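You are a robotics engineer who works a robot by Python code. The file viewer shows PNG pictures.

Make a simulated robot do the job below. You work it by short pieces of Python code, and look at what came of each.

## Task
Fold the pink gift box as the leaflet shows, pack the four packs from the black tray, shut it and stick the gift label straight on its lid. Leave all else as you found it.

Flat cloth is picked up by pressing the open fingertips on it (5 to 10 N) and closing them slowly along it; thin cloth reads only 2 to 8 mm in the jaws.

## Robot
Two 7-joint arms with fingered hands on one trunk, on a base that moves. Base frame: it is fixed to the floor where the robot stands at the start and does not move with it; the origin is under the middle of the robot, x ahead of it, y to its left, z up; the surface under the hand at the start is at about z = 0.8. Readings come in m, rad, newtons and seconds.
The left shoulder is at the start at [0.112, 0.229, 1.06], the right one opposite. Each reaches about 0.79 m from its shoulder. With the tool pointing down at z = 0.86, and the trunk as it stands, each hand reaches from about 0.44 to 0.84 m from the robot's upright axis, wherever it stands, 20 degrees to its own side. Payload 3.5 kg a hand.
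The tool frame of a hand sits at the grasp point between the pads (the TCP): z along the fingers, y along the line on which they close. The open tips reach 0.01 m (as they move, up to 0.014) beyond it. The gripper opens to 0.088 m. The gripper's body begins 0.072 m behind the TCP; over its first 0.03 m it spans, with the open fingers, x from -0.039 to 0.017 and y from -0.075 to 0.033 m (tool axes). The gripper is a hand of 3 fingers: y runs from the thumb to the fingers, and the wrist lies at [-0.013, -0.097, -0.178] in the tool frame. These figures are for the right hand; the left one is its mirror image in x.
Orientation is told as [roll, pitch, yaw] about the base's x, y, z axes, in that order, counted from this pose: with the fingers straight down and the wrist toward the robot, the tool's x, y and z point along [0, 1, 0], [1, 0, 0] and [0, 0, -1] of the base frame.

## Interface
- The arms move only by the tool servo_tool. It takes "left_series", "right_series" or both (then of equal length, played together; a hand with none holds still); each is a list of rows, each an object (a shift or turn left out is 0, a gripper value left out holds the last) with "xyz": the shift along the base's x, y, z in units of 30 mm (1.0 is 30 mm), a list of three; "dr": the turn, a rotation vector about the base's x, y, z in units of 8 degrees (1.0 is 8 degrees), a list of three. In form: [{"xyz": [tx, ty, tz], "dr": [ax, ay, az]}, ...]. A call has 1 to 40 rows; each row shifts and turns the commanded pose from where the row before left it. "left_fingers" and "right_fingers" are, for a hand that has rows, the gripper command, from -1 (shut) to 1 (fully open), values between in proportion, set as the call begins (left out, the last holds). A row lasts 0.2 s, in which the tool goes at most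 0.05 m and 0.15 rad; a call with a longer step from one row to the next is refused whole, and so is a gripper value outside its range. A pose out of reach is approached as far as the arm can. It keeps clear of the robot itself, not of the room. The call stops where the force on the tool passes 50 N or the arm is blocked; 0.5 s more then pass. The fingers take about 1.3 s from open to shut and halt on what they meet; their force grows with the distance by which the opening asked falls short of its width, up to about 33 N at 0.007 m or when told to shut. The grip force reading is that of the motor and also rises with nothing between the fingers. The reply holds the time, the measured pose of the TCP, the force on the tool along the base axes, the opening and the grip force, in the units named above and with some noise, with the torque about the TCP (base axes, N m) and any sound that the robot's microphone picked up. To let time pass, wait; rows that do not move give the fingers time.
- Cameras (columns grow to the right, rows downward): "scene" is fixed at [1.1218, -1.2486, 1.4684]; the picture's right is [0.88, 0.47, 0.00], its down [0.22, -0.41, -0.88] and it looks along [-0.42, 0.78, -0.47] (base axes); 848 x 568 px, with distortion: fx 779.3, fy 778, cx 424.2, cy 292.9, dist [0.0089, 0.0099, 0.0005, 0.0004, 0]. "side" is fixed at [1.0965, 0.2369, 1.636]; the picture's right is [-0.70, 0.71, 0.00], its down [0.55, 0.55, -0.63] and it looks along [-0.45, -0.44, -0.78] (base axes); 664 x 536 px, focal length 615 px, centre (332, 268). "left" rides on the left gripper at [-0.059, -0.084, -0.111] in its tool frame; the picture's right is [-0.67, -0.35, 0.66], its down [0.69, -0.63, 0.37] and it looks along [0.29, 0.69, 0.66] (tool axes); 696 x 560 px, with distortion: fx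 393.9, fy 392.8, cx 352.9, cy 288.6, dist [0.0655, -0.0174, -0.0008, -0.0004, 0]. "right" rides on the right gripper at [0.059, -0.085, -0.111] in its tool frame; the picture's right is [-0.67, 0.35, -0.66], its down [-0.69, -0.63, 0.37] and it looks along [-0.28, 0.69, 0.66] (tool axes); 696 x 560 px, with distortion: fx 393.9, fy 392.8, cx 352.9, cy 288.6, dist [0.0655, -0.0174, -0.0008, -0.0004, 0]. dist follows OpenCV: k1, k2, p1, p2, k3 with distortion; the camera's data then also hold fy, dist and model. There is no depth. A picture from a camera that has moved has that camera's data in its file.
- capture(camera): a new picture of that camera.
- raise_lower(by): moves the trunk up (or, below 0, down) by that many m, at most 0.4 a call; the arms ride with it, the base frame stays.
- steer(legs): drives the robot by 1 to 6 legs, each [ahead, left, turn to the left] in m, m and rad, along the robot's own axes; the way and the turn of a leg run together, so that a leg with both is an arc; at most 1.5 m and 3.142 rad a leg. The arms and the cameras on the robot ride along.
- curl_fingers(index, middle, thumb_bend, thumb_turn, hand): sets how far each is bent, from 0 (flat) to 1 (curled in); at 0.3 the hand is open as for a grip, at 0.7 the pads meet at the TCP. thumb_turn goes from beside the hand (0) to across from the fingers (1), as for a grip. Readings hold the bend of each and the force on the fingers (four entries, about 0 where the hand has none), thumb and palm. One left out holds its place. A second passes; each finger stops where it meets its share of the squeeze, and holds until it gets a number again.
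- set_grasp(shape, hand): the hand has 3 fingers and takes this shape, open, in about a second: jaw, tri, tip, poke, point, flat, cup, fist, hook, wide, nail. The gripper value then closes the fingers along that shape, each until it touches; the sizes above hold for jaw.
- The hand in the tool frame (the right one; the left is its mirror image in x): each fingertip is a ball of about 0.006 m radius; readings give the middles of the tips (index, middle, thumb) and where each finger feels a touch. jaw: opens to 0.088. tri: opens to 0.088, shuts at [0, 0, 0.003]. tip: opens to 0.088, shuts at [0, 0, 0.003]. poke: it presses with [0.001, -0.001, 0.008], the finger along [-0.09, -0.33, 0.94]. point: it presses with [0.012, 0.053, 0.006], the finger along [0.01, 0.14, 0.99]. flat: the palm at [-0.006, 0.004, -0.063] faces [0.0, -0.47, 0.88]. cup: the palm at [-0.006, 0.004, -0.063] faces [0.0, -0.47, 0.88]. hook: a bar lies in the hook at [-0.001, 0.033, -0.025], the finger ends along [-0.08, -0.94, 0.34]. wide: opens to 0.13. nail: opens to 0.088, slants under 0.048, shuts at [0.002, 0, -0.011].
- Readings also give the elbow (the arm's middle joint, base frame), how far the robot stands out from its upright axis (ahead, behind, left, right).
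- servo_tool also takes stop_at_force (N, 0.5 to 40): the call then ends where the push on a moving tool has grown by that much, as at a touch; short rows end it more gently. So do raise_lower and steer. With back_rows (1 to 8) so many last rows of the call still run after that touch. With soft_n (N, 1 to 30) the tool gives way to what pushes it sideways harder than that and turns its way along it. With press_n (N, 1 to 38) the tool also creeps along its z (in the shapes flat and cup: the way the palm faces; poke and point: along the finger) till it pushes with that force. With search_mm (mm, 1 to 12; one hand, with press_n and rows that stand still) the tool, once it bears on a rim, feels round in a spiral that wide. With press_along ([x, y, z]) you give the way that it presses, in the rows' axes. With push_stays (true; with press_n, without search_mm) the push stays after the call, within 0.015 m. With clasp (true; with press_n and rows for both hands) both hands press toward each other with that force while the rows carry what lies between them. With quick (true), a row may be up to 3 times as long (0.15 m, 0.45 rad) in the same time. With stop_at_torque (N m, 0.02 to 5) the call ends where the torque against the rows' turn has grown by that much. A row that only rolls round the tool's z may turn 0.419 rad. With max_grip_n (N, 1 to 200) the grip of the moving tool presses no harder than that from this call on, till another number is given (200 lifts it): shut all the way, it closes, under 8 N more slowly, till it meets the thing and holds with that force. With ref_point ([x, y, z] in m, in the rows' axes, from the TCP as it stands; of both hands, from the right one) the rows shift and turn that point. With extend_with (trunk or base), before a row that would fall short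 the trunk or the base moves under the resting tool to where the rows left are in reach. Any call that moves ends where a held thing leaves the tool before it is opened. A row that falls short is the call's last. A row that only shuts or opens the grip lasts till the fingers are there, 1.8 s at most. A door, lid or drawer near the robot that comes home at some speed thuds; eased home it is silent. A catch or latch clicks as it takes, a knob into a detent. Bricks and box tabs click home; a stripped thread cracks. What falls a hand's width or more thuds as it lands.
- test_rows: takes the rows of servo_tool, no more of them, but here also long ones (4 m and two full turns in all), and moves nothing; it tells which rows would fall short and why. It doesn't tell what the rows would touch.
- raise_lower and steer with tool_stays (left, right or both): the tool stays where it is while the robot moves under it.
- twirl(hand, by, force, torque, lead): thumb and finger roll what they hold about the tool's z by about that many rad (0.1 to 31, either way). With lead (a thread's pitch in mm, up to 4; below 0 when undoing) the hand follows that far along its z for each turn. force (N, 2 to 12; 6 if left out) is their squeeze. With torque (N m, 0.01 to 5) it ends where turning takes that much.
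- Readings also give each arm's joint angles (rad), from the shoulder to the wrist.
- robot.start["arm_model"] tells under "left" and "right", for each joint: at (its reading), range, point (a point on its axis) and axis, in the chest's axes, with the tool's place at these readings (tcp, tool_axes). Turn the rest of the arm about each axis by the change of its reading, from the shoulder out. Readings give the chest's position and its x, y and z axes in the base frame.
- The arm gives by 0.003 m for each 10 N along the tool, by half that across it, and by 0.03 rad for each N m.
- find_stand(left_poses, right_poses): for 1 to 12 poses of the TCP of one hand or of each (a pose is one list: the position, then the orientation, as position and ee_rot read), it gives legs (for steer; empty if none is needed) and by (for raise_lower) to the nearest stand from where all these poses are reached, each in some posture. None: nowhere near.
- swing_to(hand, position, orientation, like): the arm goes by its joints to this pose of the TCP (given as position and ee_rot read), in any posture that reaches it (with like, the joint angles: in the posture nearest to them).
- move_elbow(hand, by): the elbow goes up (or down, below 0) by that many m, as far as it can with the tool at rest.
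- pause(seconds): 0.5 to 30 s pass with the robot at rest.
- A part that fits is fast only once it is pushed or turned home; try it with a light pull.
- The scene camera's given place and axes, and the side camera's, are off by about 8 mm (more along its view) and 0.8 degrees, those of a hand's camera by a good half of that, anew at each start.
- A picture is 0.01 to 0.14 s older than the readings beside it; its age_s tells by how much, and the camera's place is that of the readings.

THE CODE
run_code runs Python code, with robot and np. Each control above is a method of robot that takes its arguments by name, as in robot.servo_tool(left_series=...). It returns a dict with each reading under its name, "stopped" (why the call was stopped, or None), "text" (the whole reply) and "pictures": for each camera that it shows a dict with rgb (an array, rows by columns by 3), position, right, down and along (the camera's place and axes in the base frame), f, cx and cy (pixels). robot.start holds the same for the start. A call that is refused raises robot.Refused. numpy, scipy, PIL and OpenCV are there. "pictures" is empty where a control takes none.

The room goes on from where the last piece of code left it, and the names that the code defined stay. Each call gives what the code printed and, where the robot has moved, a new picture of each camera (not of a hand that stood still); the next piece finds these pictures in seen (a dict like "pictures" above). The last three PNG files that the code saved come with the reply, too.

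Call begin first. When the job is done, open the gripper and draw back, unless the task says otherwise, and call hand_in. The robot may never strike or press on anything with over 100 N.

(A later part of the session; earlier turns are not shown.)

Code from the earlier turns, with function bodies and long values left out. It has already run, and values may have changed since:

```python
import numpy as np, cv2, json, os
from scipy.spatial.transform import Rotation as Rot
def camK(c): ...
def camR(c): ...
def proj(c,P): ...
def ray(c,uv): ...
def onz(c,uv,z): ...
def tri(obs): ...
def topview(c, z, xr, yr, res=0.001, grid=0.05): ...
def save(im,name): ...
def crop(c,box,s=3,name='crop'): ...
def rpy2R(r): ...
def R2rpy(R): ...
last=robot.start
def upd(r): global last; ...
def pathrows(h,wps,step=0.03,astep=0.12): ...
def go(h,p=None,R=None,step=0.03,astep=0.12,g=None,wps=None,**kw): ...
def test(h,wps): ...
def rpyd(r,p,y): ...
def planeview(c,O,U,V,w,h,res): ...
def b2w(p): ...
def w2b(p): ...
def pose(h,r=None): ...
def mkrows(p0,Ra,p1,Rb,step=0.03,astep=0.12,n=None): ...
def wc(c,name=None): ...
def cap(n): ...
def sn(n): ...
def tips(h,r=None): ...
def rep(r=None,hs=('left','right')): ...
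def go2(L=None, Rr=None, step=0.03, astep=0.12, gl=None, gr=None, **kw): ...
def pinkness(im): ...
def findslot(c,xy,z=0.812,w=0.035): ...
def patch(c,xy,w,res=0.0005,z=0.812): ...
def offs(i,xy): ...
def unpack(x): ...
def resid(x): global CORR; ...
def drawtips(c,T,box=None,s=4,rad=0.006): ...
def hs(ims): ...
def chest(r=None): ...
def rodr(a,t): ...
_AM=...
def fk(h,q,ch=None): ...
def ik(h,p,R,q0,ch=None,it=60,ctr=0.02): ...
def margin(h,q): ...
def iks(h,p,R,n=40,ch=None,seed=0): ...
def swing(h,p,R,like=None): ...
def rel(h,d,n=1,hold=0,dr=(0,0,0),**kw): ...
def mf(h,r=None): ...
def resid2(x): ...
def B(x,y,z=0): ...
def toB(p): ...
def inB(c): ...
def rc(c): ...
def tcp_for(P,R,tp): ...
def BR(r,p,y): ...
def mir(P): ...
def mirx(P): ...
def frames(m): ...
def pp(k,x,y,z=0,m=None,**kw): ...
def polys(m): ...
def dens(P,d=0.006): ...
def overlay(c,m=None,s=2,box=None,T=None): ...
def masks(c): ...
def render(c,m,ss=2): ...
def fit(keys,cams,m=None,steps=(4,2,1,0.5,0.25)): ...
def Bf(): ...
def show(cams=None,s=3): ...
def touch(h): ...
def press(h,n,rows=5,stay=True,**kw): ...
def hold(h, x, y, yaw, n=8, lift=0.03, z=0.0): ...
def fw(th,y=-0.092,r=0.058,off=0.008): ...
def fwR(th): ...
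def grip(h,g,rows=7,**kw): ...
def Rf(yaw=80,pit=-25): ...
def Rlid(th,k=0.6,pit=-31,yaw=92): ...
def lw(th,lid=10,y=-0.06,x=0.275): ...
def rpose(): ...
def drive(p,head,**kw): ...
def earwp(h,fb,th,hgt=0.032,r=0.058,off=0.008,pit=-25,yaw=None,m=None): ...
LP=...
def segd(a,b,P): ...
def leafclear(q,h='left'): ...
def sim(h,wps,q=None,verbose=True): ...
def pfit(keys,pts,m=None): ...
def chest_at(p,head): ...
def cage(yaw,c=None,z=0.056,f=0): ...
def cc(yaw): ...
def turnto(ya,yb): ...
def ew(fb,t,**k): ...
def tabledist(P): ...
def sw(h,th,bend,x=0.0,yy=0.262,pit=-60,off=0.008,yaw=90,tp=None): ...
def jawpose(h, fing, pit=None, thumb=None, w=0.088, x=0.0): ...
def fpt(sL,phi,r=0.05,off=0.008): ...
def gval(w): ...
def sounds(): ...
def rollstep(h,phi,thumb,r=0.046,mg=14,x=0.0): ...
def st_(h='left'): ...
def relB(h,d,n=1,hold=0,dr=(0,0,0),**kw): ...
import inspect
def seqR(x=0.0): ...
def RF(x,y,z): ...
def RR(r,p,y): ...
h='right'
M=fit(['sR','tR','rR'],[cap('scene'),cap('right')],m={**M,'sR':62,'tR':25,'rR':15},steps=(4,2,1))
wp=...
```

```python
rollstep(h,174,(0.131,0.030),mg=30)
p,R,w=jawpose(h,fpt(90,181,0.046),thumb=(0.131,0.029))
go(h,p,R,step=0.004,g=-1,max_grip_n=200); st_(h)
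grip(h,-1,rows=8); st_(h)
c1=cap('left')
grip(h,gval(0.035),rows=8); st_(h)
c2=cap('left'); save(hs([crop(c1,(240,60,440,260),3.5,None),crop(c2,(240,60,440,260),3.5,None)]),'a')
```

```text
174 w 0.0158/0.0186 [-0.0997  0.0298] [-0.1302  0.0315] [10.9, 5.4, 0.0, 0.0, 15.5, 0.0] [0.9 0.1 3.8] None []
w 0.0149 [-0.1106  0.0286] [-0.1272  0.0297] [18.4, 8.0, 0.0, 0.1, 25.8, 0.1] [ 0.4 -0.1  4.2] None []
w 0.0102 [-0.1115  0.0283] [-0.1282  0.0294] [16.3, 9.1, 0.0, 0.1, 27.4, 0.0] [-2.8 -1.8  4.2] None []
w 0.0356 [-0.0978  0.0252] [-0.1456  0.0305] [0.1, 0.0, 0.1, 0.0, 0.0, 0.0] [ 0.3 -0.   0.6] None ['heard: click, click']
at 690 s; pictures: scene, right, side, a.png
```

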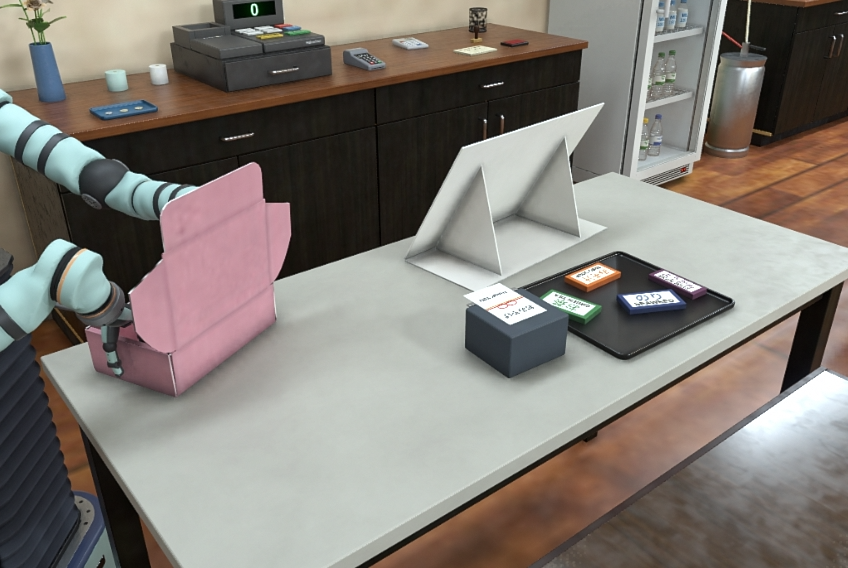

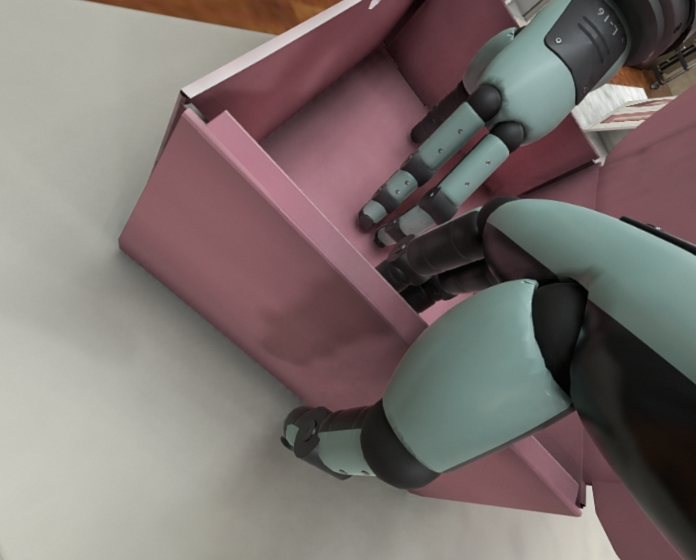

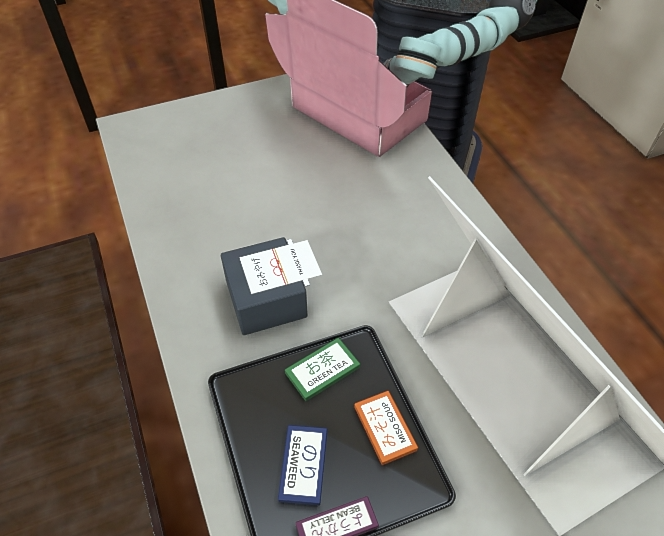

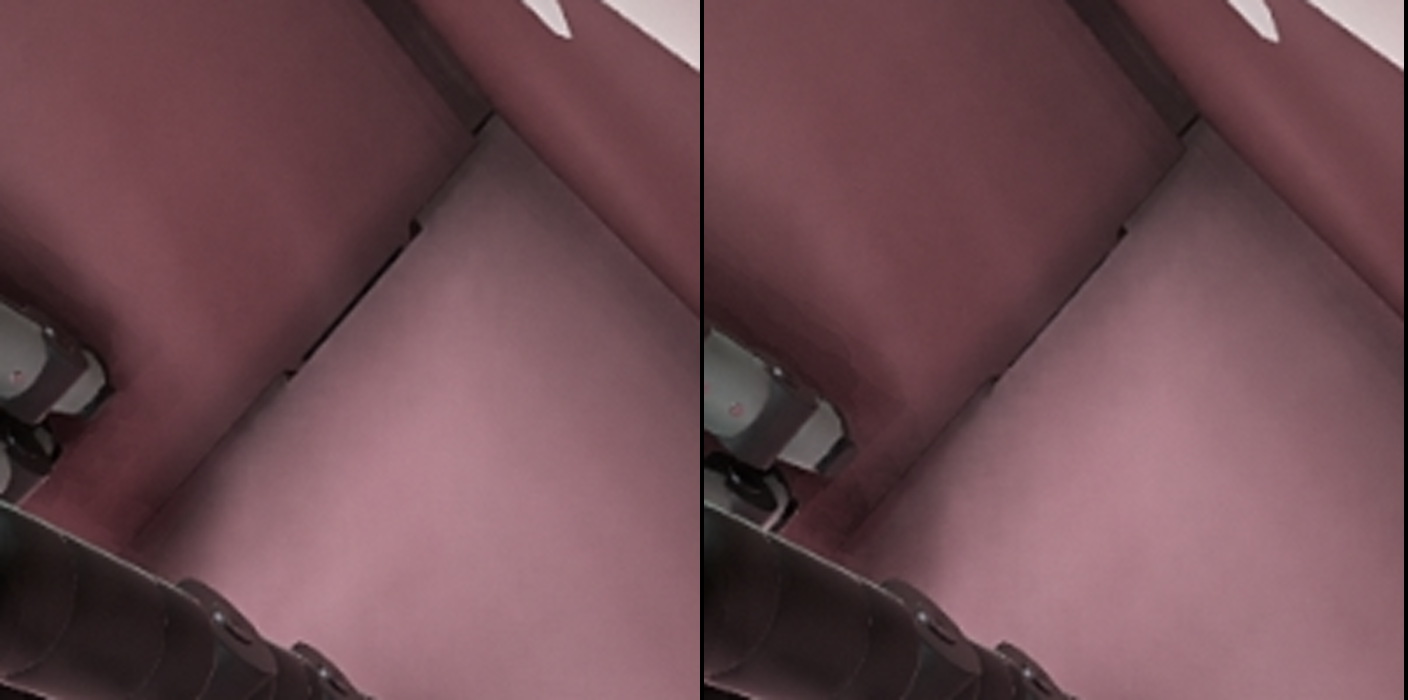

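```python
M.update(sR=90,tR=90,rR=90)
sc,sd=cap('scene'),cap('side')
print('table corners',onz(sc,[(612,172),(40,355),(847,243),(847,272),(325,567)],0.802).round(3)); print(onz(sd,[(97,118),(212,535)],0.802).round(3))
for z in (0.72,0.76,0.8): print('dark table',z,onz(sd,[(95,235),(165,535),(0,255)],z).round(2).tolist(),onz(sc,[(829,369),(535,567)],z).round(2).tolist())
print('counter',onz(sc,[(585,150),(255,245),(655,190)],0.0).round(2).tolist(), onz(sd,[(655,158),(563,78)],0.0).round(2).tolist())
print('LP',LP.min(0),LP.max(0))
save(topview(sd,0.825,(0.0,0.5),(0.15,0.8),0.0006),'a'); save(topview(sc,0.825,(0.0,0.5),(0.15,0.8),0.0006),'b')
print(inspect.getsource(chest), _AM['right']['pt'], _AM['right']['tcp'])
print(robot.start['text'])
```

```text
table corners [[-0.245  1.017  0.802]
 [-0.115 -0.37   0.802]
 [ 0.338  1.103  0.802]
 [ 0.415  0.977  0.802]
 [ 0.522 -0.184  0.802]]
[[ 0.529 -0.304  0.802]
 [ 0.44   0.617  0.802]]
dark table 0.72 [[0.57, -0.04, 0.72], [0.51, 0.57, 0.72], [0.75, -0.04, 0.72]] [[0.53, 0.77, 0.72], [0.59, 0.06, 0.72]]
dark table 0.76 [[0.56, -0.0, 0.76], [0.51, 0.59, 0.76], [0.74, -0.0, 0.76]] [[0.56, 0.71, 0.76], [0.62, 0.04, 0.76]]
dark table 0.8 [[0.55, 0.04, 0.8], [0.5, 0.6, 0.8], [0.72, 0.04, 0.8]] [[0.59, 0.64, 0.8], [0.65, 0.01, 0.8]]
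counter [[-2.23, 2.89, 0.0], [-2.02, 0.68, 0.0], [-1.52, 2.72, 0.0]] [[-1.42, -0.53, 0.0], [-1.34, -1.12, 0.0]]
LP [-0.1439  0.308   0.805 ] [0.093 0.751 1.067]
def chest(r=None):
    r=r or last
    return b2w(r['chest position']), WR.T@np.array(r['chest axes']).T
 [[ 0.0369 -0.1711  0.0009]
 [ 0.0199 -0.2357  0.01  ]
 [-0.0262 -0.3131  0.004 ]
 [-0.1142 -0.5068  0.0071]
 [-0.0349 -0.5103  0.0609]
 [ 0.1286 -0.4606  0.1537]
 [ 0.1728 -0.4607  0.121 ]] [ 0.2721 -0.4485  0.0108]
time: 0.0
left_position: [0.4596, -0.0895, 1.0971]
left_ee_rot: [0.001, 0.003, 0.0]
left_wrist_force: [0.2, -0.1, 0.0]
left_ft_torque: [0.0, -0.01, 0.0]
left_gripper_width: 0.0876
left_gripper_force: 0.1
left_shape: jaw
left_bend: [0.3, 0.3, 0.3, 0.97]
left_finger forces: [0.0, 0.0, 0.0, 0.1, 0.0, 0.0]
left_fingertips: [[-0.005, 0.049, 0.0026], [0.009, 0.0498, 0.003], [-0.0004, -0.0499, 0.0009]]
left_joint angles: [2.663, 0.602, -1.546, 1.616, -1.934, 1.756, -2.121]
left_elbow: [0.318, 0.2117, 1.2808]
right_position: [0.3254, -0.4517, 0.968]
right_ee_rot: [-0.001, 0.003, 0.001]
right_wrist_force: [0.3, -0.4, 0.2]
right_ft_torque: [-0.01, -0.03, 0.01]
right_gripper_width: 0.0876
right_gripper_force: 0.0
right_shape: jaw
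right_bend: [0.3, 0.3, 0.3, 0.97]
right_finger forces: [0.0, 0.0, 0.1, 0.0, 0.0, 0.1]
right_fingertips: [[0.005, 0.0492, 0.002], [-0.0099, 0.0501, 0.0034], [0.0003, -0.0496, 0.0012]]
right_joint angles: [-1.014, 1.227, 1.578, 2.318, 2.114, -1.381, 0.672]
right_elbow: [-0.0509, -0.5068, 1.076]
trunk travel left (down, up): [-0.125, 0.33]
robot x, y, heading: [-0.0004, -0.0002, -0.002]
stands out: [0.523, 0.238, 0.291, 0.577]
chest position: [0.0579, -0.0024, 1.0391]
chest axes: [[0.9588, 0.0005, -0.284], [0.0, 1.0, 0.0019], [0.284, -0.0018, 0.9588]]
at 693 s; pictures: a.png, b.png
```

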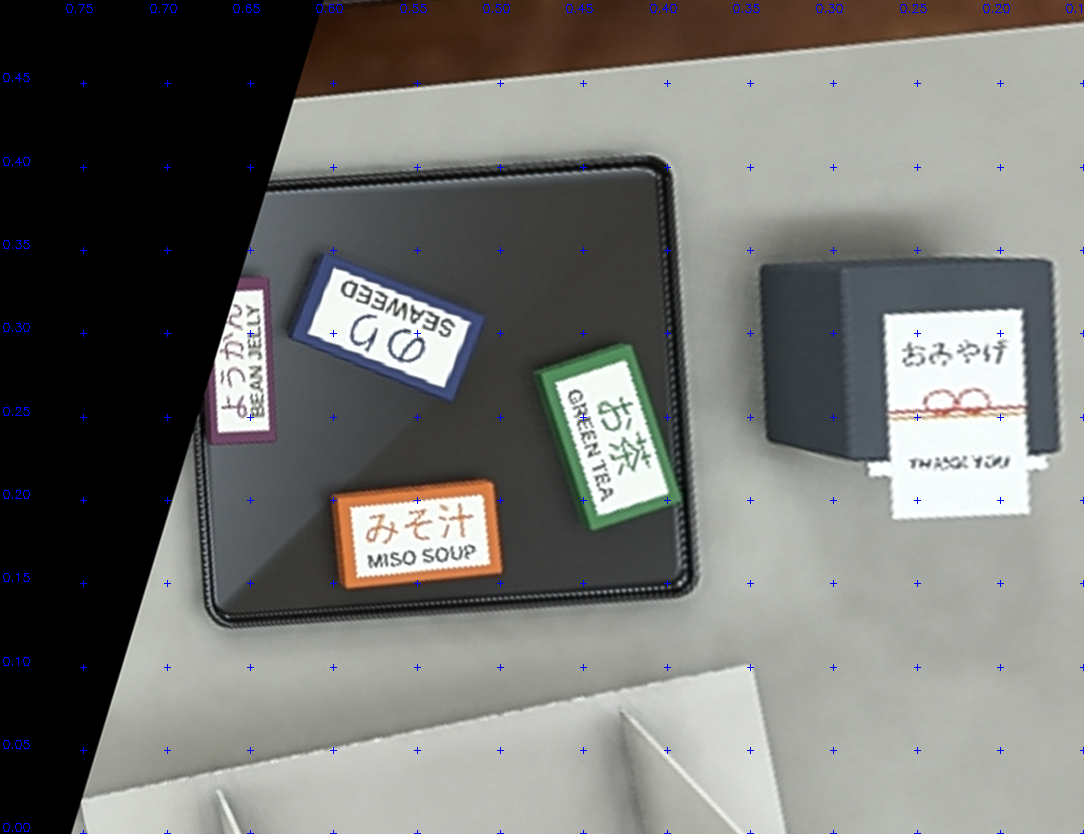

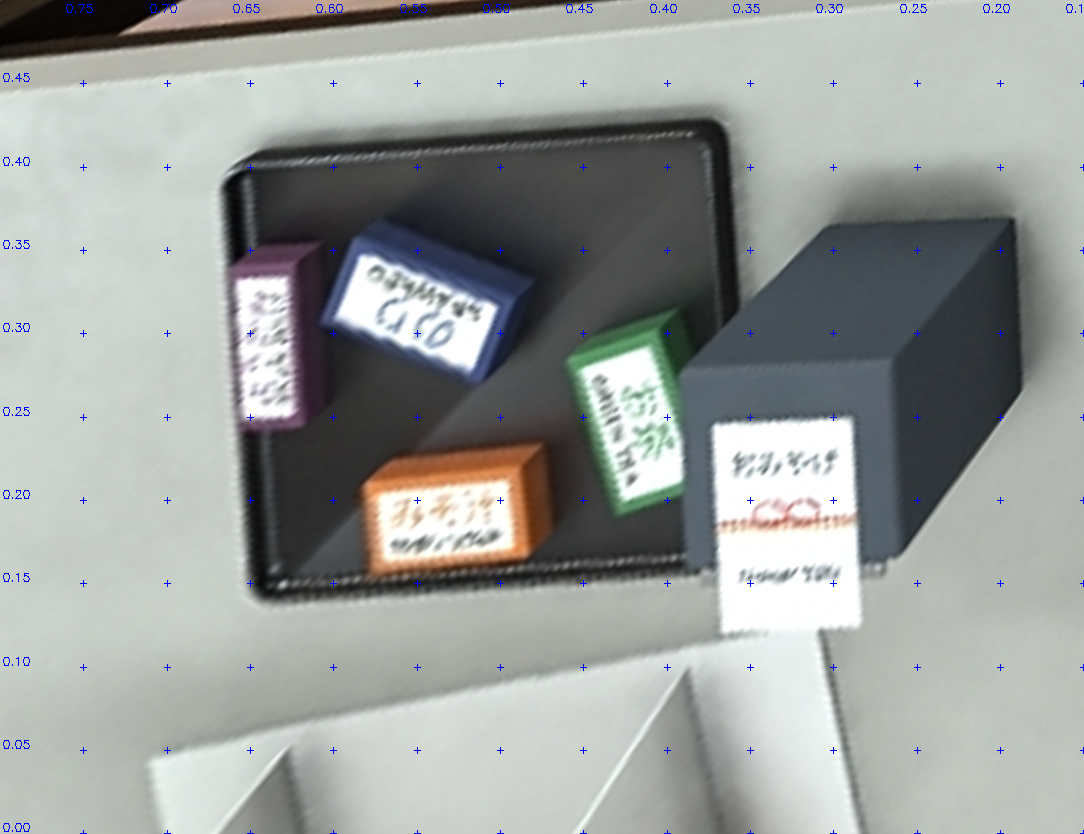

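```python
relB('left',(0,0,0.12),6); print(last['stopped'],mf('left').round(1))
go('left',RF(0.42,0.2,0.98),RR(0,-10,-65))
M=fit(['x','y','yaw','front','back','lid'],[cap('scene'),cap('side'),cap('left')],steps=(2,1,0.5))
h='right'
go(h,B(0,-0.120,0.04),BR(0,0,90),step=0.005)
grip(h,-1,rows=8,max_grip_n=14); st_(h)
save(hs([overlay(cap('scene'),s=2.5),overlay(cap('left'),s=1.3)]),'a')
```

```text
None [0.4 0.2 0.4]
cost 1280 {'x': -0.0145, 'y': -0.1556, 'yaw': 30.6, 'front': 75.8, 'back': 89.0, 'lid': -1.1}
w 0.0046 [-0.1126  0.037 ] [-0.1288  0.038 ] [9.2, 3.9, 0.0, 0.1, 13.2, 0.0] [ 0.1 -0.   0.2] None []
at 703 s; pictures: scene, right, left, side, a.png
```

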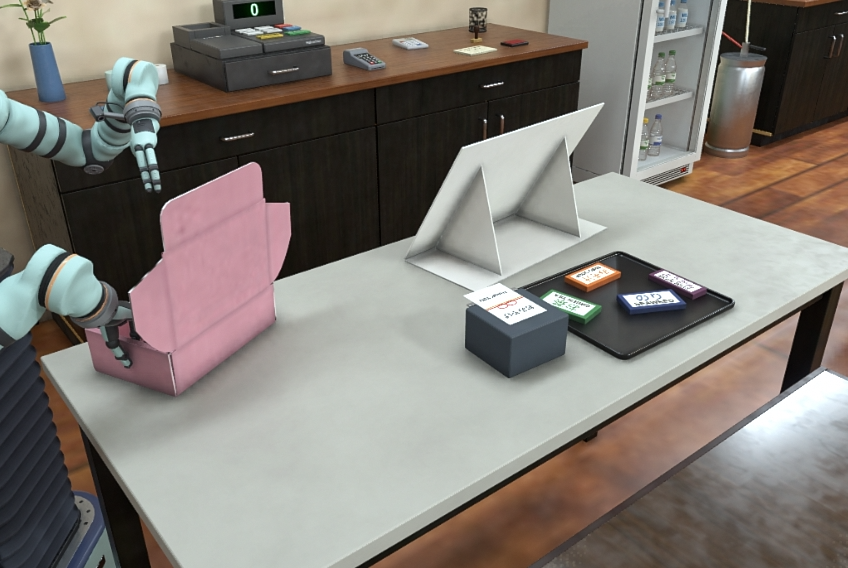

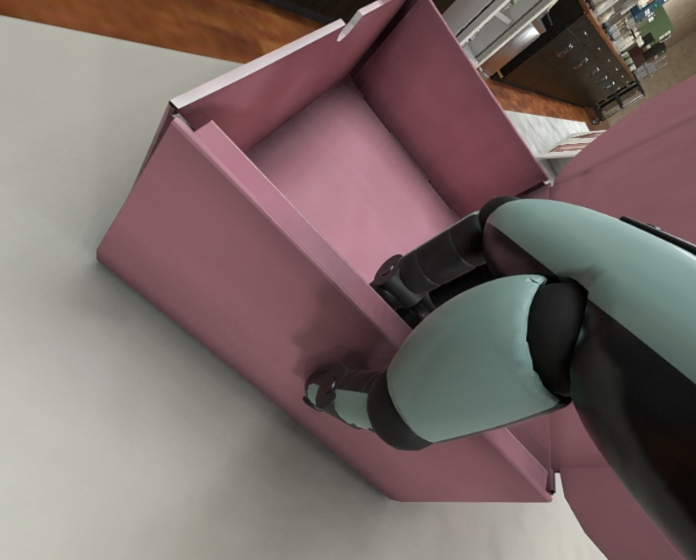

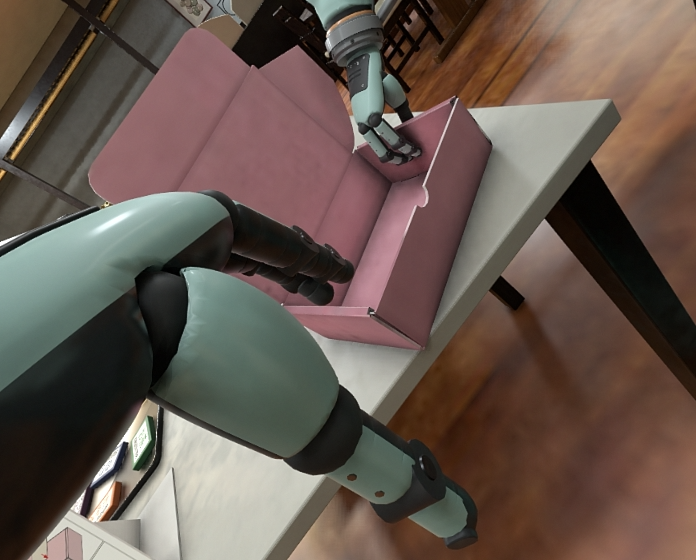

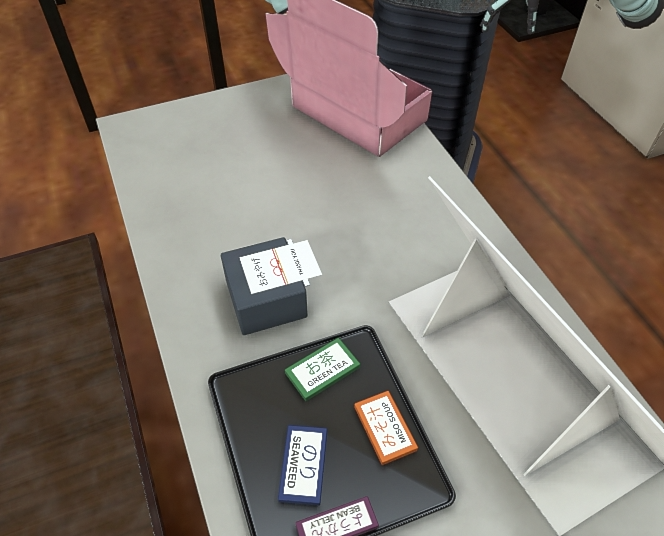

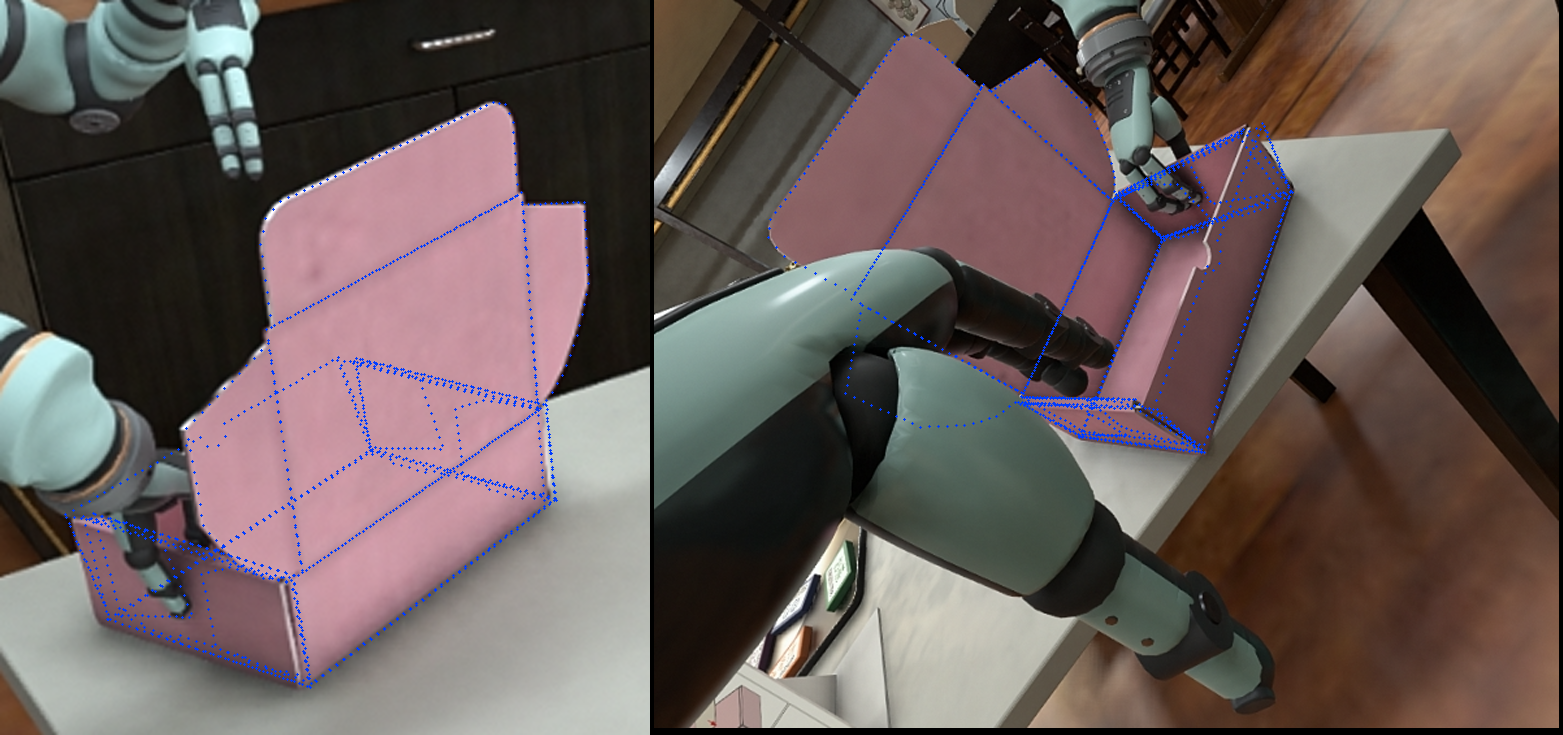

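```python
M.update(front=87)
p,R=pose(h); c0=np.array([M['x'],M['y'],0]); c1=np.array([0.035,-0.165,0]); dy=6-M['yaw']
wp=[]
for t in np.linspace(0,1,7)[1:]:
    Rz=Rot.from_euler('z',dy*t,degrees=True).as_matrix(); wp.append((c0+(c1-c0)*min(1,t*1.3)+Rz@(p-c0)+[0,0,0.0005],Rz@R))
sim(h,wp[-1:])
go(h,wps=wp,step=0.006,astep=0.03); st_(h)
M.update(x=0.035,y=-0.165,yaw=6)
M=fit(['x','y','yaw','back','lid'],[cap('scene'),cap('side'),cap('left')],steps=(4,2,1,0.5))
save(hs([overlay(cap('scene'),s=2.5),overlay(cap('side'),s=2.5)]),'a')
```

```text
[ 0.51  0.7  -0.25  2.02  1.38 -1.66  0.47] e0.000 elb [ 0.07 -0.65  0.91] wr [ 0.07 -0.38  1.02] leaf 0.56
w 0.0044 [-0.1396  0.0388] [-0.1518  0.0395] [8.2, 5.9, 0.1, 0.1, 14.1, 0.1] [-0.2 -0.3 -0.3] None []
cost 1330 {'x': 0.021, 'y': -0.169, 'yaw': 13.0, 'back': 89.0, 'lid': -1.1}
at 707 s; pictures: scene, right, side, a.png
```

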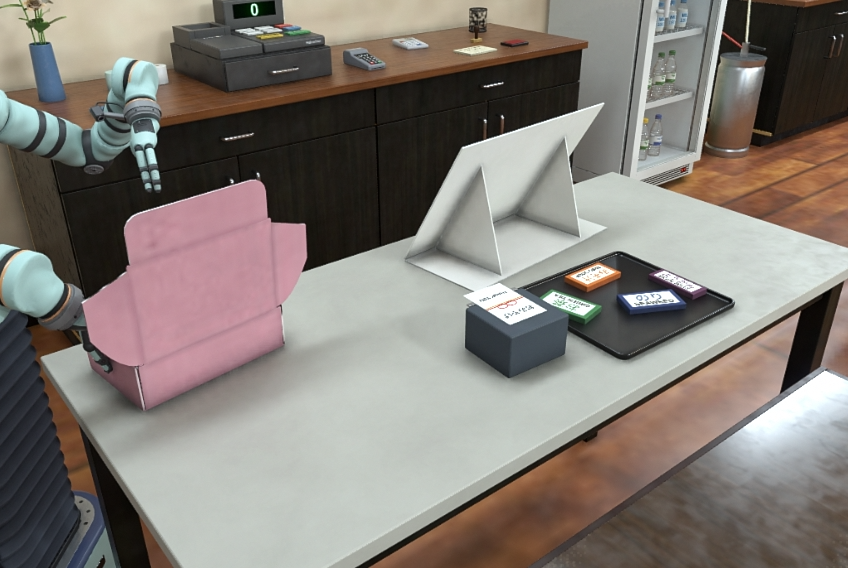

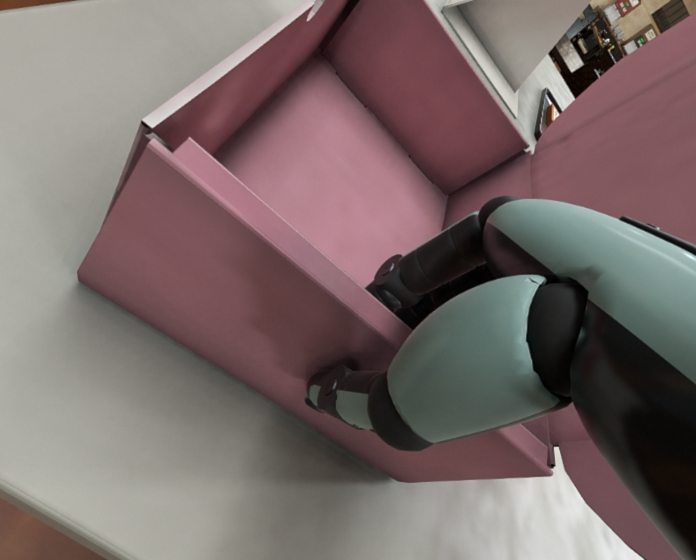

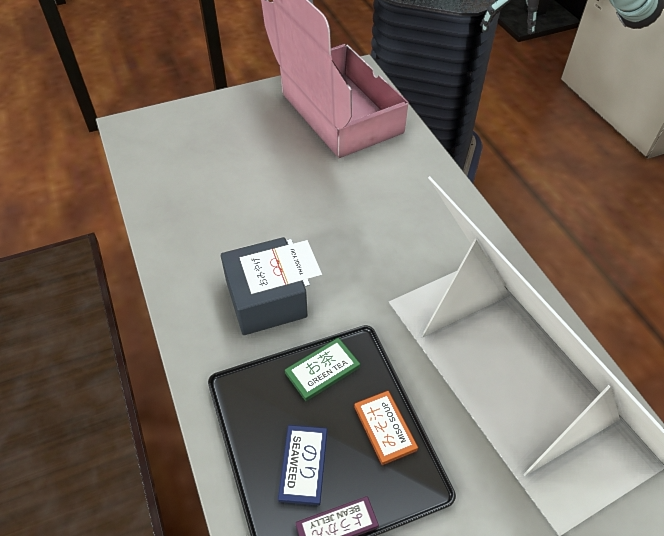

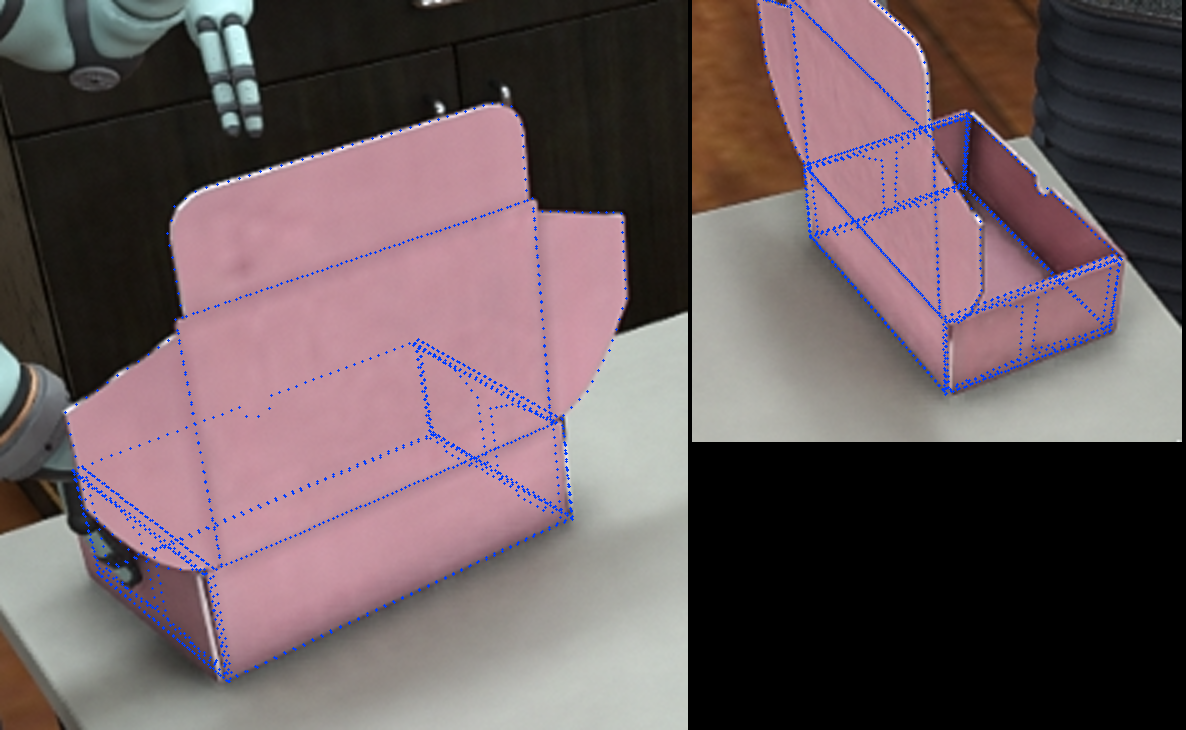

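```python
p,R=pose(h); Rz=Rot.from_euler('z',-6,degrees=True).as_matrix()
go(h,p+[0.004,0,0],Rz@R,step=0.003,astep=0.02)
grip(h,gval(0.036),rows=6); st_(h)
rel(h,(0,0,0.09),4); print(mf(h).round(1))
go(h,RF(0.42,-0.2,0.99),RR(0,-10,45))
M.update(x=0.037,y=-0.167,yaw=7)
cams=[cap('scene'),cap('side'),cap('left'),cap('right')]
M=fit(['x','y','yaw','back','lid'],cams,steps=(4,2,1,0.5))
save(hs([overlay(cams[1],s=2.5),overlay(cams[3],s=1.2)]),'a'); rep(); print(last['stands out'])
```

```text
w 0.0316 [-0.1013  0.0355] [-0.1474  0.036 ] [0.0, 0.0, 0.0, 0.0, 0.0, 0.0] [-0.1  0.   0.1] None []
[-0.4 -0.2 -0.5]
cost 2131 {'x': 0.039, 'y': -0.167, 'yaw': 5.8, 'back': 89.0, 'lid': -1.1}
t 717.5 stopped None
left [-0.3082 -0.1134  0.979 ] [ -0.3 -10.1  -9.8] F [ 0.9  1.2 -0.4] w 0.0865 g 0.2 ff [0.0, 0.1, 0.0, 0.1, 0.1, 0.0] elb [-0.64 -0.15  0.96]
right [ 0.0229 -0.3395  0.989 ] [ -0.2  -9.9 100.1] F [-0.9 -0.8 -0.2] w 0.0316 g 0.0 ff [0.0, 0.1, 0.0, 0.1, 0.0, 0.0] elb [ 0.11 -0.68  0.97]
  > right joints allow a turn about the tool's z of: [0.524, -1.745]
[0.469, 0.264, 0.534, 0.542]
at 717 s; pictures: scene, right, side, a.png
```

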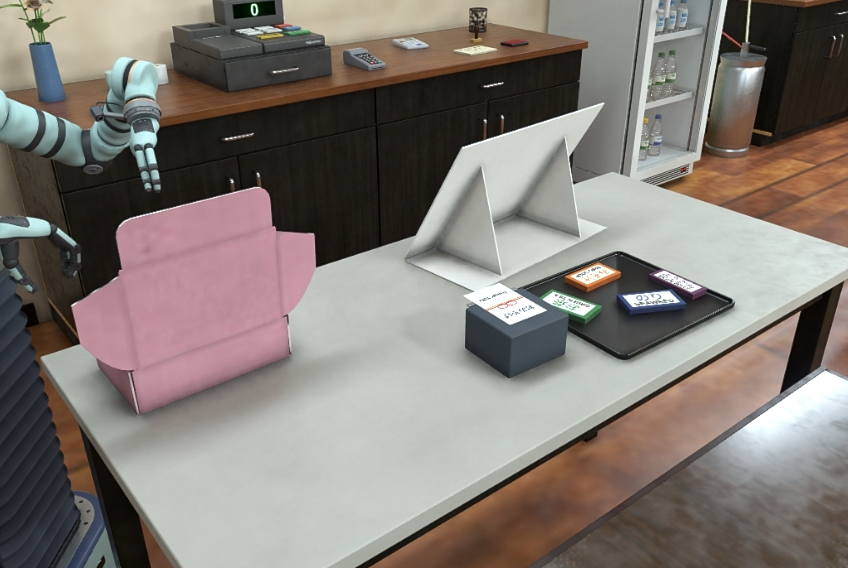

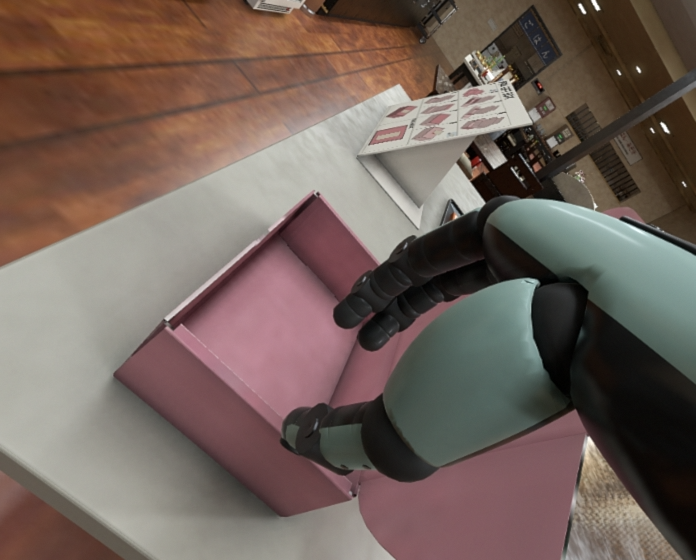

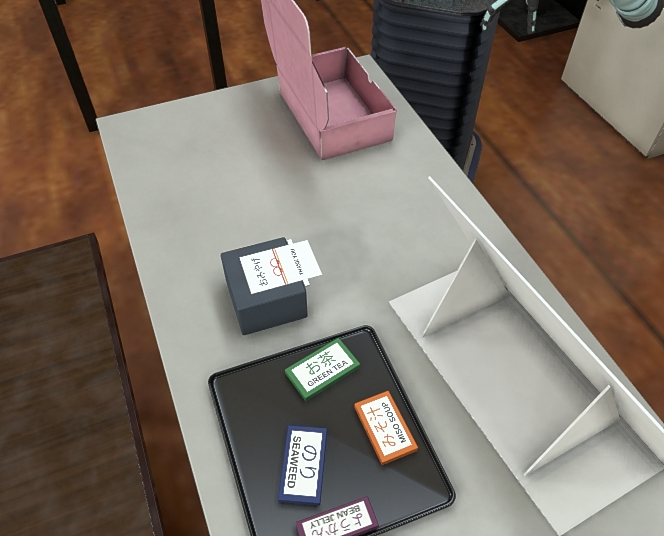

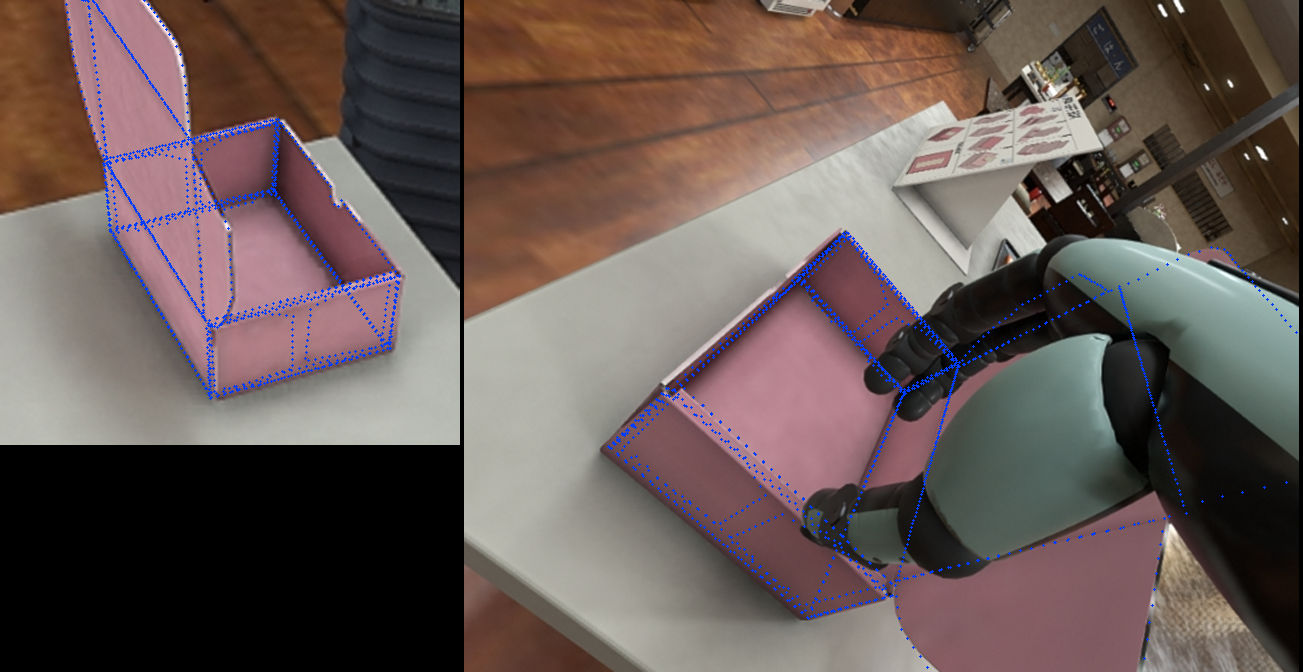

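```python
drive((-0.80,-0.42),60)
drive((-0.88,0.0),96)
drive((-0.98,1.0),90); rep()
cams=[cap('left'),cap('right')]
```

```text
robot (array([-0.8072, -0.4214]), np.float64(60.471044968299935)) None
robot (array([-0.8741, -0.0036]), np.float64(95.70794936884556)) None
robot (array([-0.9087,  0.217 ]), np.float64(94.39014644004466)) stopped in leg 1: the robot was blocked (the scanner: something stands in an arm's way); the commanded pose is now the measured one
t 729.9 stopped stopped in leg 1: the robot was blocked (the scanner: something stands in an arm's way); the commanded pose is now the measured one
left [-1.1403  0.6182  0.9802] [ -0.3 -10.1  29.4] F [0.2 0.8 0.1] w 0.0865 g 0.1 ff [0.1, 0.1, 0.0, 0.0, 0.0, 0.1] elb [-1.38  0.38  0.96]
right [-0.7406  0.6509  0.9892] [ -0.1  -9.7 139.4] F [-0.1 -0.9 -0.6] w 0.0316 g 0.1 ff [0.0, 0.1, 0.0, 0.2, 0.0, 0.0] elb [-0.46  0.45  0.97]
  > stops so far: 1
  > stopped in leg 1: the robot was blocked (the scanner: something stands in an arm's way); the commanded pose is now the measured one
at 730 s; pictures: scene, right, left, side
```

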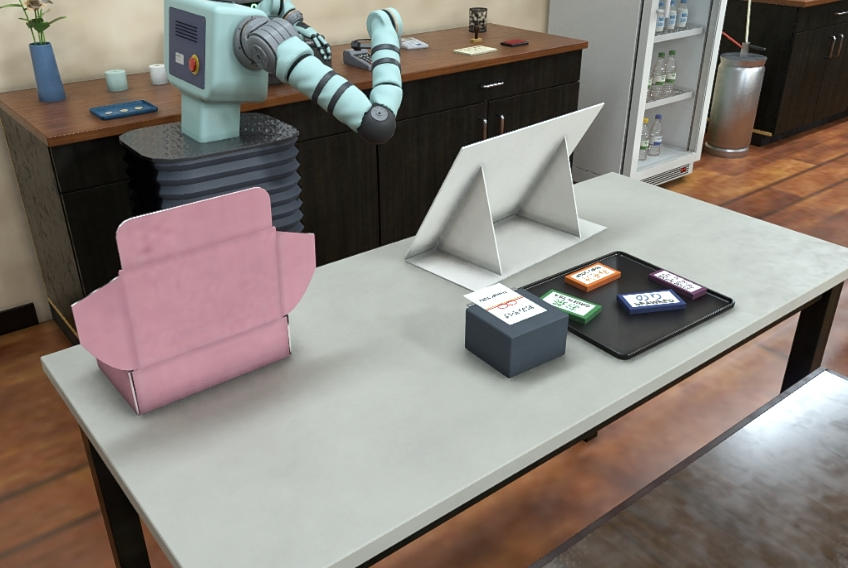

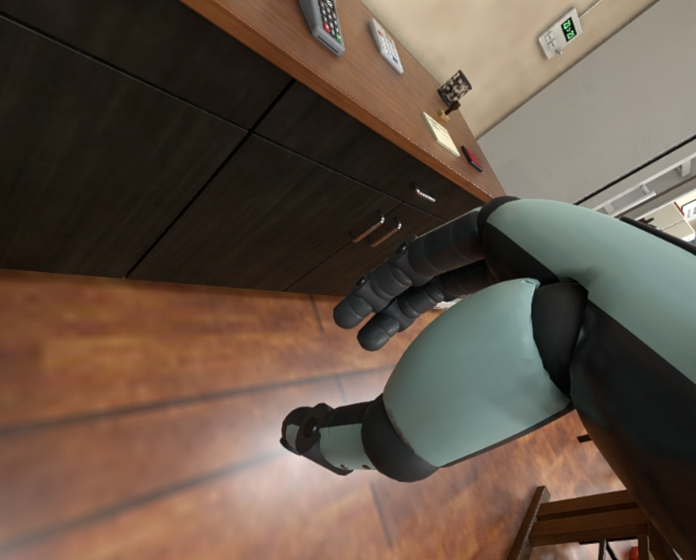

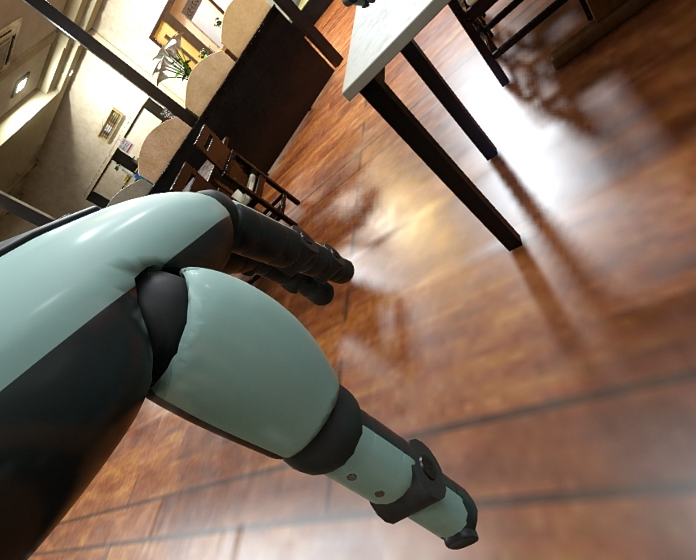

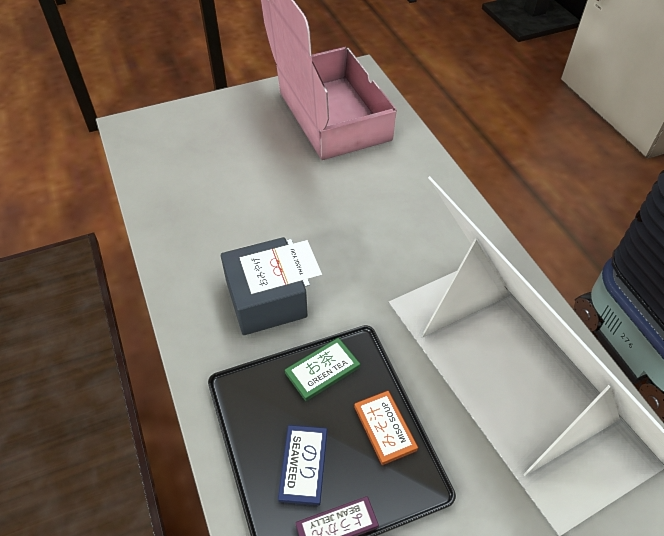

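```python
cl,cr=cams
print('counter foot',onz(cr,[(0,268),(125,277),(300,293)],0).round(2).tolist())
for z in (0.85,0.9,0.95): print(z,onz(cr,[(185,0),(505,197)],z).round(2).tolist(),onz(cap('scene'),[(48,140),(587,46)],z).round(2).tolist())
print('legs',onz(cl,[(516,248),(492,157),(505,83)],0).round(2).tolist(),'corner',onz(cl,[(345,94)],0.802).round(3))
print('chair',onz(cl,[(297,203),(297,224),(345,65),(270,170)],0).round(2).tolist())
print('stool',onz(cr,[(540,488),(507,558),(585,440)],0).round(2).tolist())
save(hs([topview(cl,0,(-1.8,1.6),(-0.2,3.0),0.004,0.5),topview(cr,0,(-1.8,1.6),(-0.2,3.0),0.004,0.5)]),'a')
```

```text
counter foot [[-1.36, 0.71, 0.0], [-1.39, 0.97, 0.0], [-1.46, 1.66, 0.0]]
0.85 [[-1.24, 0.72, 0.85], [-1.46, 1.95, 0.85]] [[-1.17, -0.16, 0.85], [-1.33, 1.95, 0.85]]
0.9 [[-1.12, 0.68, 0.9], [-1.3, 1.65, 0.9]] [[-0.98, -0.19, 0.9], [-1.14, 1.76, 0.9]]
0.95 [[-1.01, 0.64, 0.95], [-1.14, 1.34, 0.95]] [[-0.8, -0.21, 0.95], [-0.94, 1.57, 0.95]]
legs [[-0.22, 0.98, 0.0], [0.33, 1.03, 0.0], [0.8, 0.94, 0.0]] corner [[-0.281  1.002  0.802]]
chair [[1.18, 2.75, 0.0], [0.88, 2.64, 0.0], [3.2, 2.58, 0.0], [2.32, 3.65, 0.0]]
stool [[-0.36, 3.32, 0.0], [-0.21, 2.6, 0.0], [-0.48, 4.74, 0.0]]
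at 730 s; pictures: a.png
```

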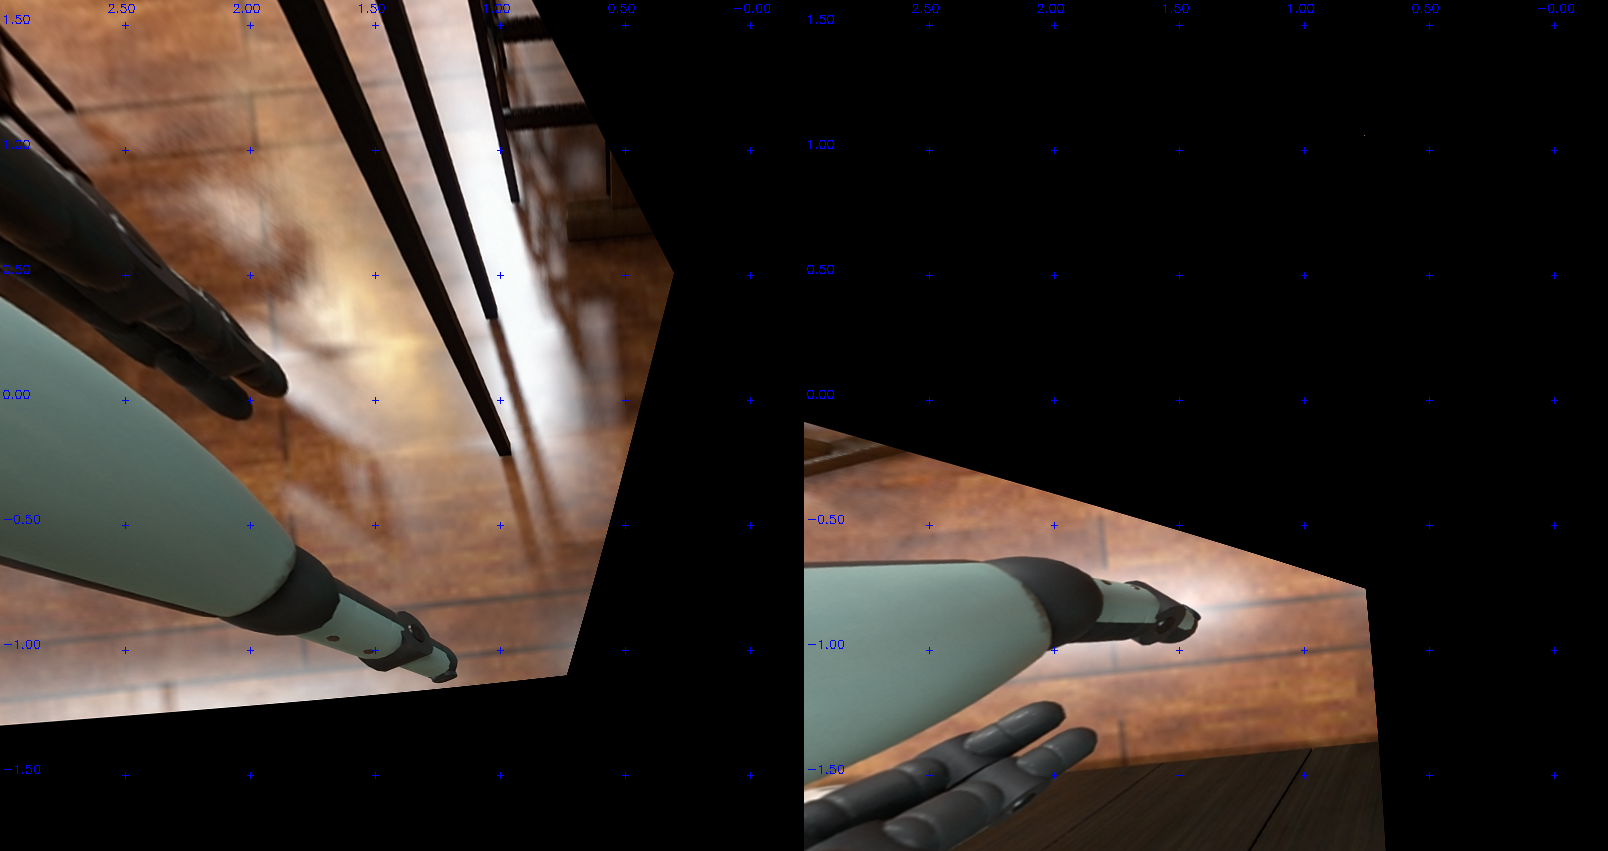

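```python
drive((-0.74,0.22),94)
drive((-0.74,0.22),6)
if not last['stopped']: drive((-0.86,1.3),6)
rep()
```

```text
robot (array([-0.7398,  0.2171]), np.float64(93.98907598345309)) None
robot (array([-0.7429,  0.2211]), np.float64(7.071378462107212)) None
robot (array([-0.8549,  1.2908]), np.float64(6.211941769410977)) None
t 741.5 stopped None
left [-0.4621  1.5356  0.9785] [ -0.3 -10.1 -58.8] F [-0.3 -0.1  0.1] w 0.0865 g 0.1 ff [0.0, 0.0, 0.0, 0.0, 0.1, 0.1] elb [-0.71  1.77  0.96]
right [-0.4149  1.1375  0.9888] [ 0.1 -9.7 51.1] F [-0.  -0.6 -0.2] w 0.0316 g 0.0 ff [0.0, 0.0, 0.0, 0.0, 0.1, 0.0] elb [-0.62  0.85  0.97]
  > stops so far: 1
at 741 s; pictures: scene, right, left, side
```

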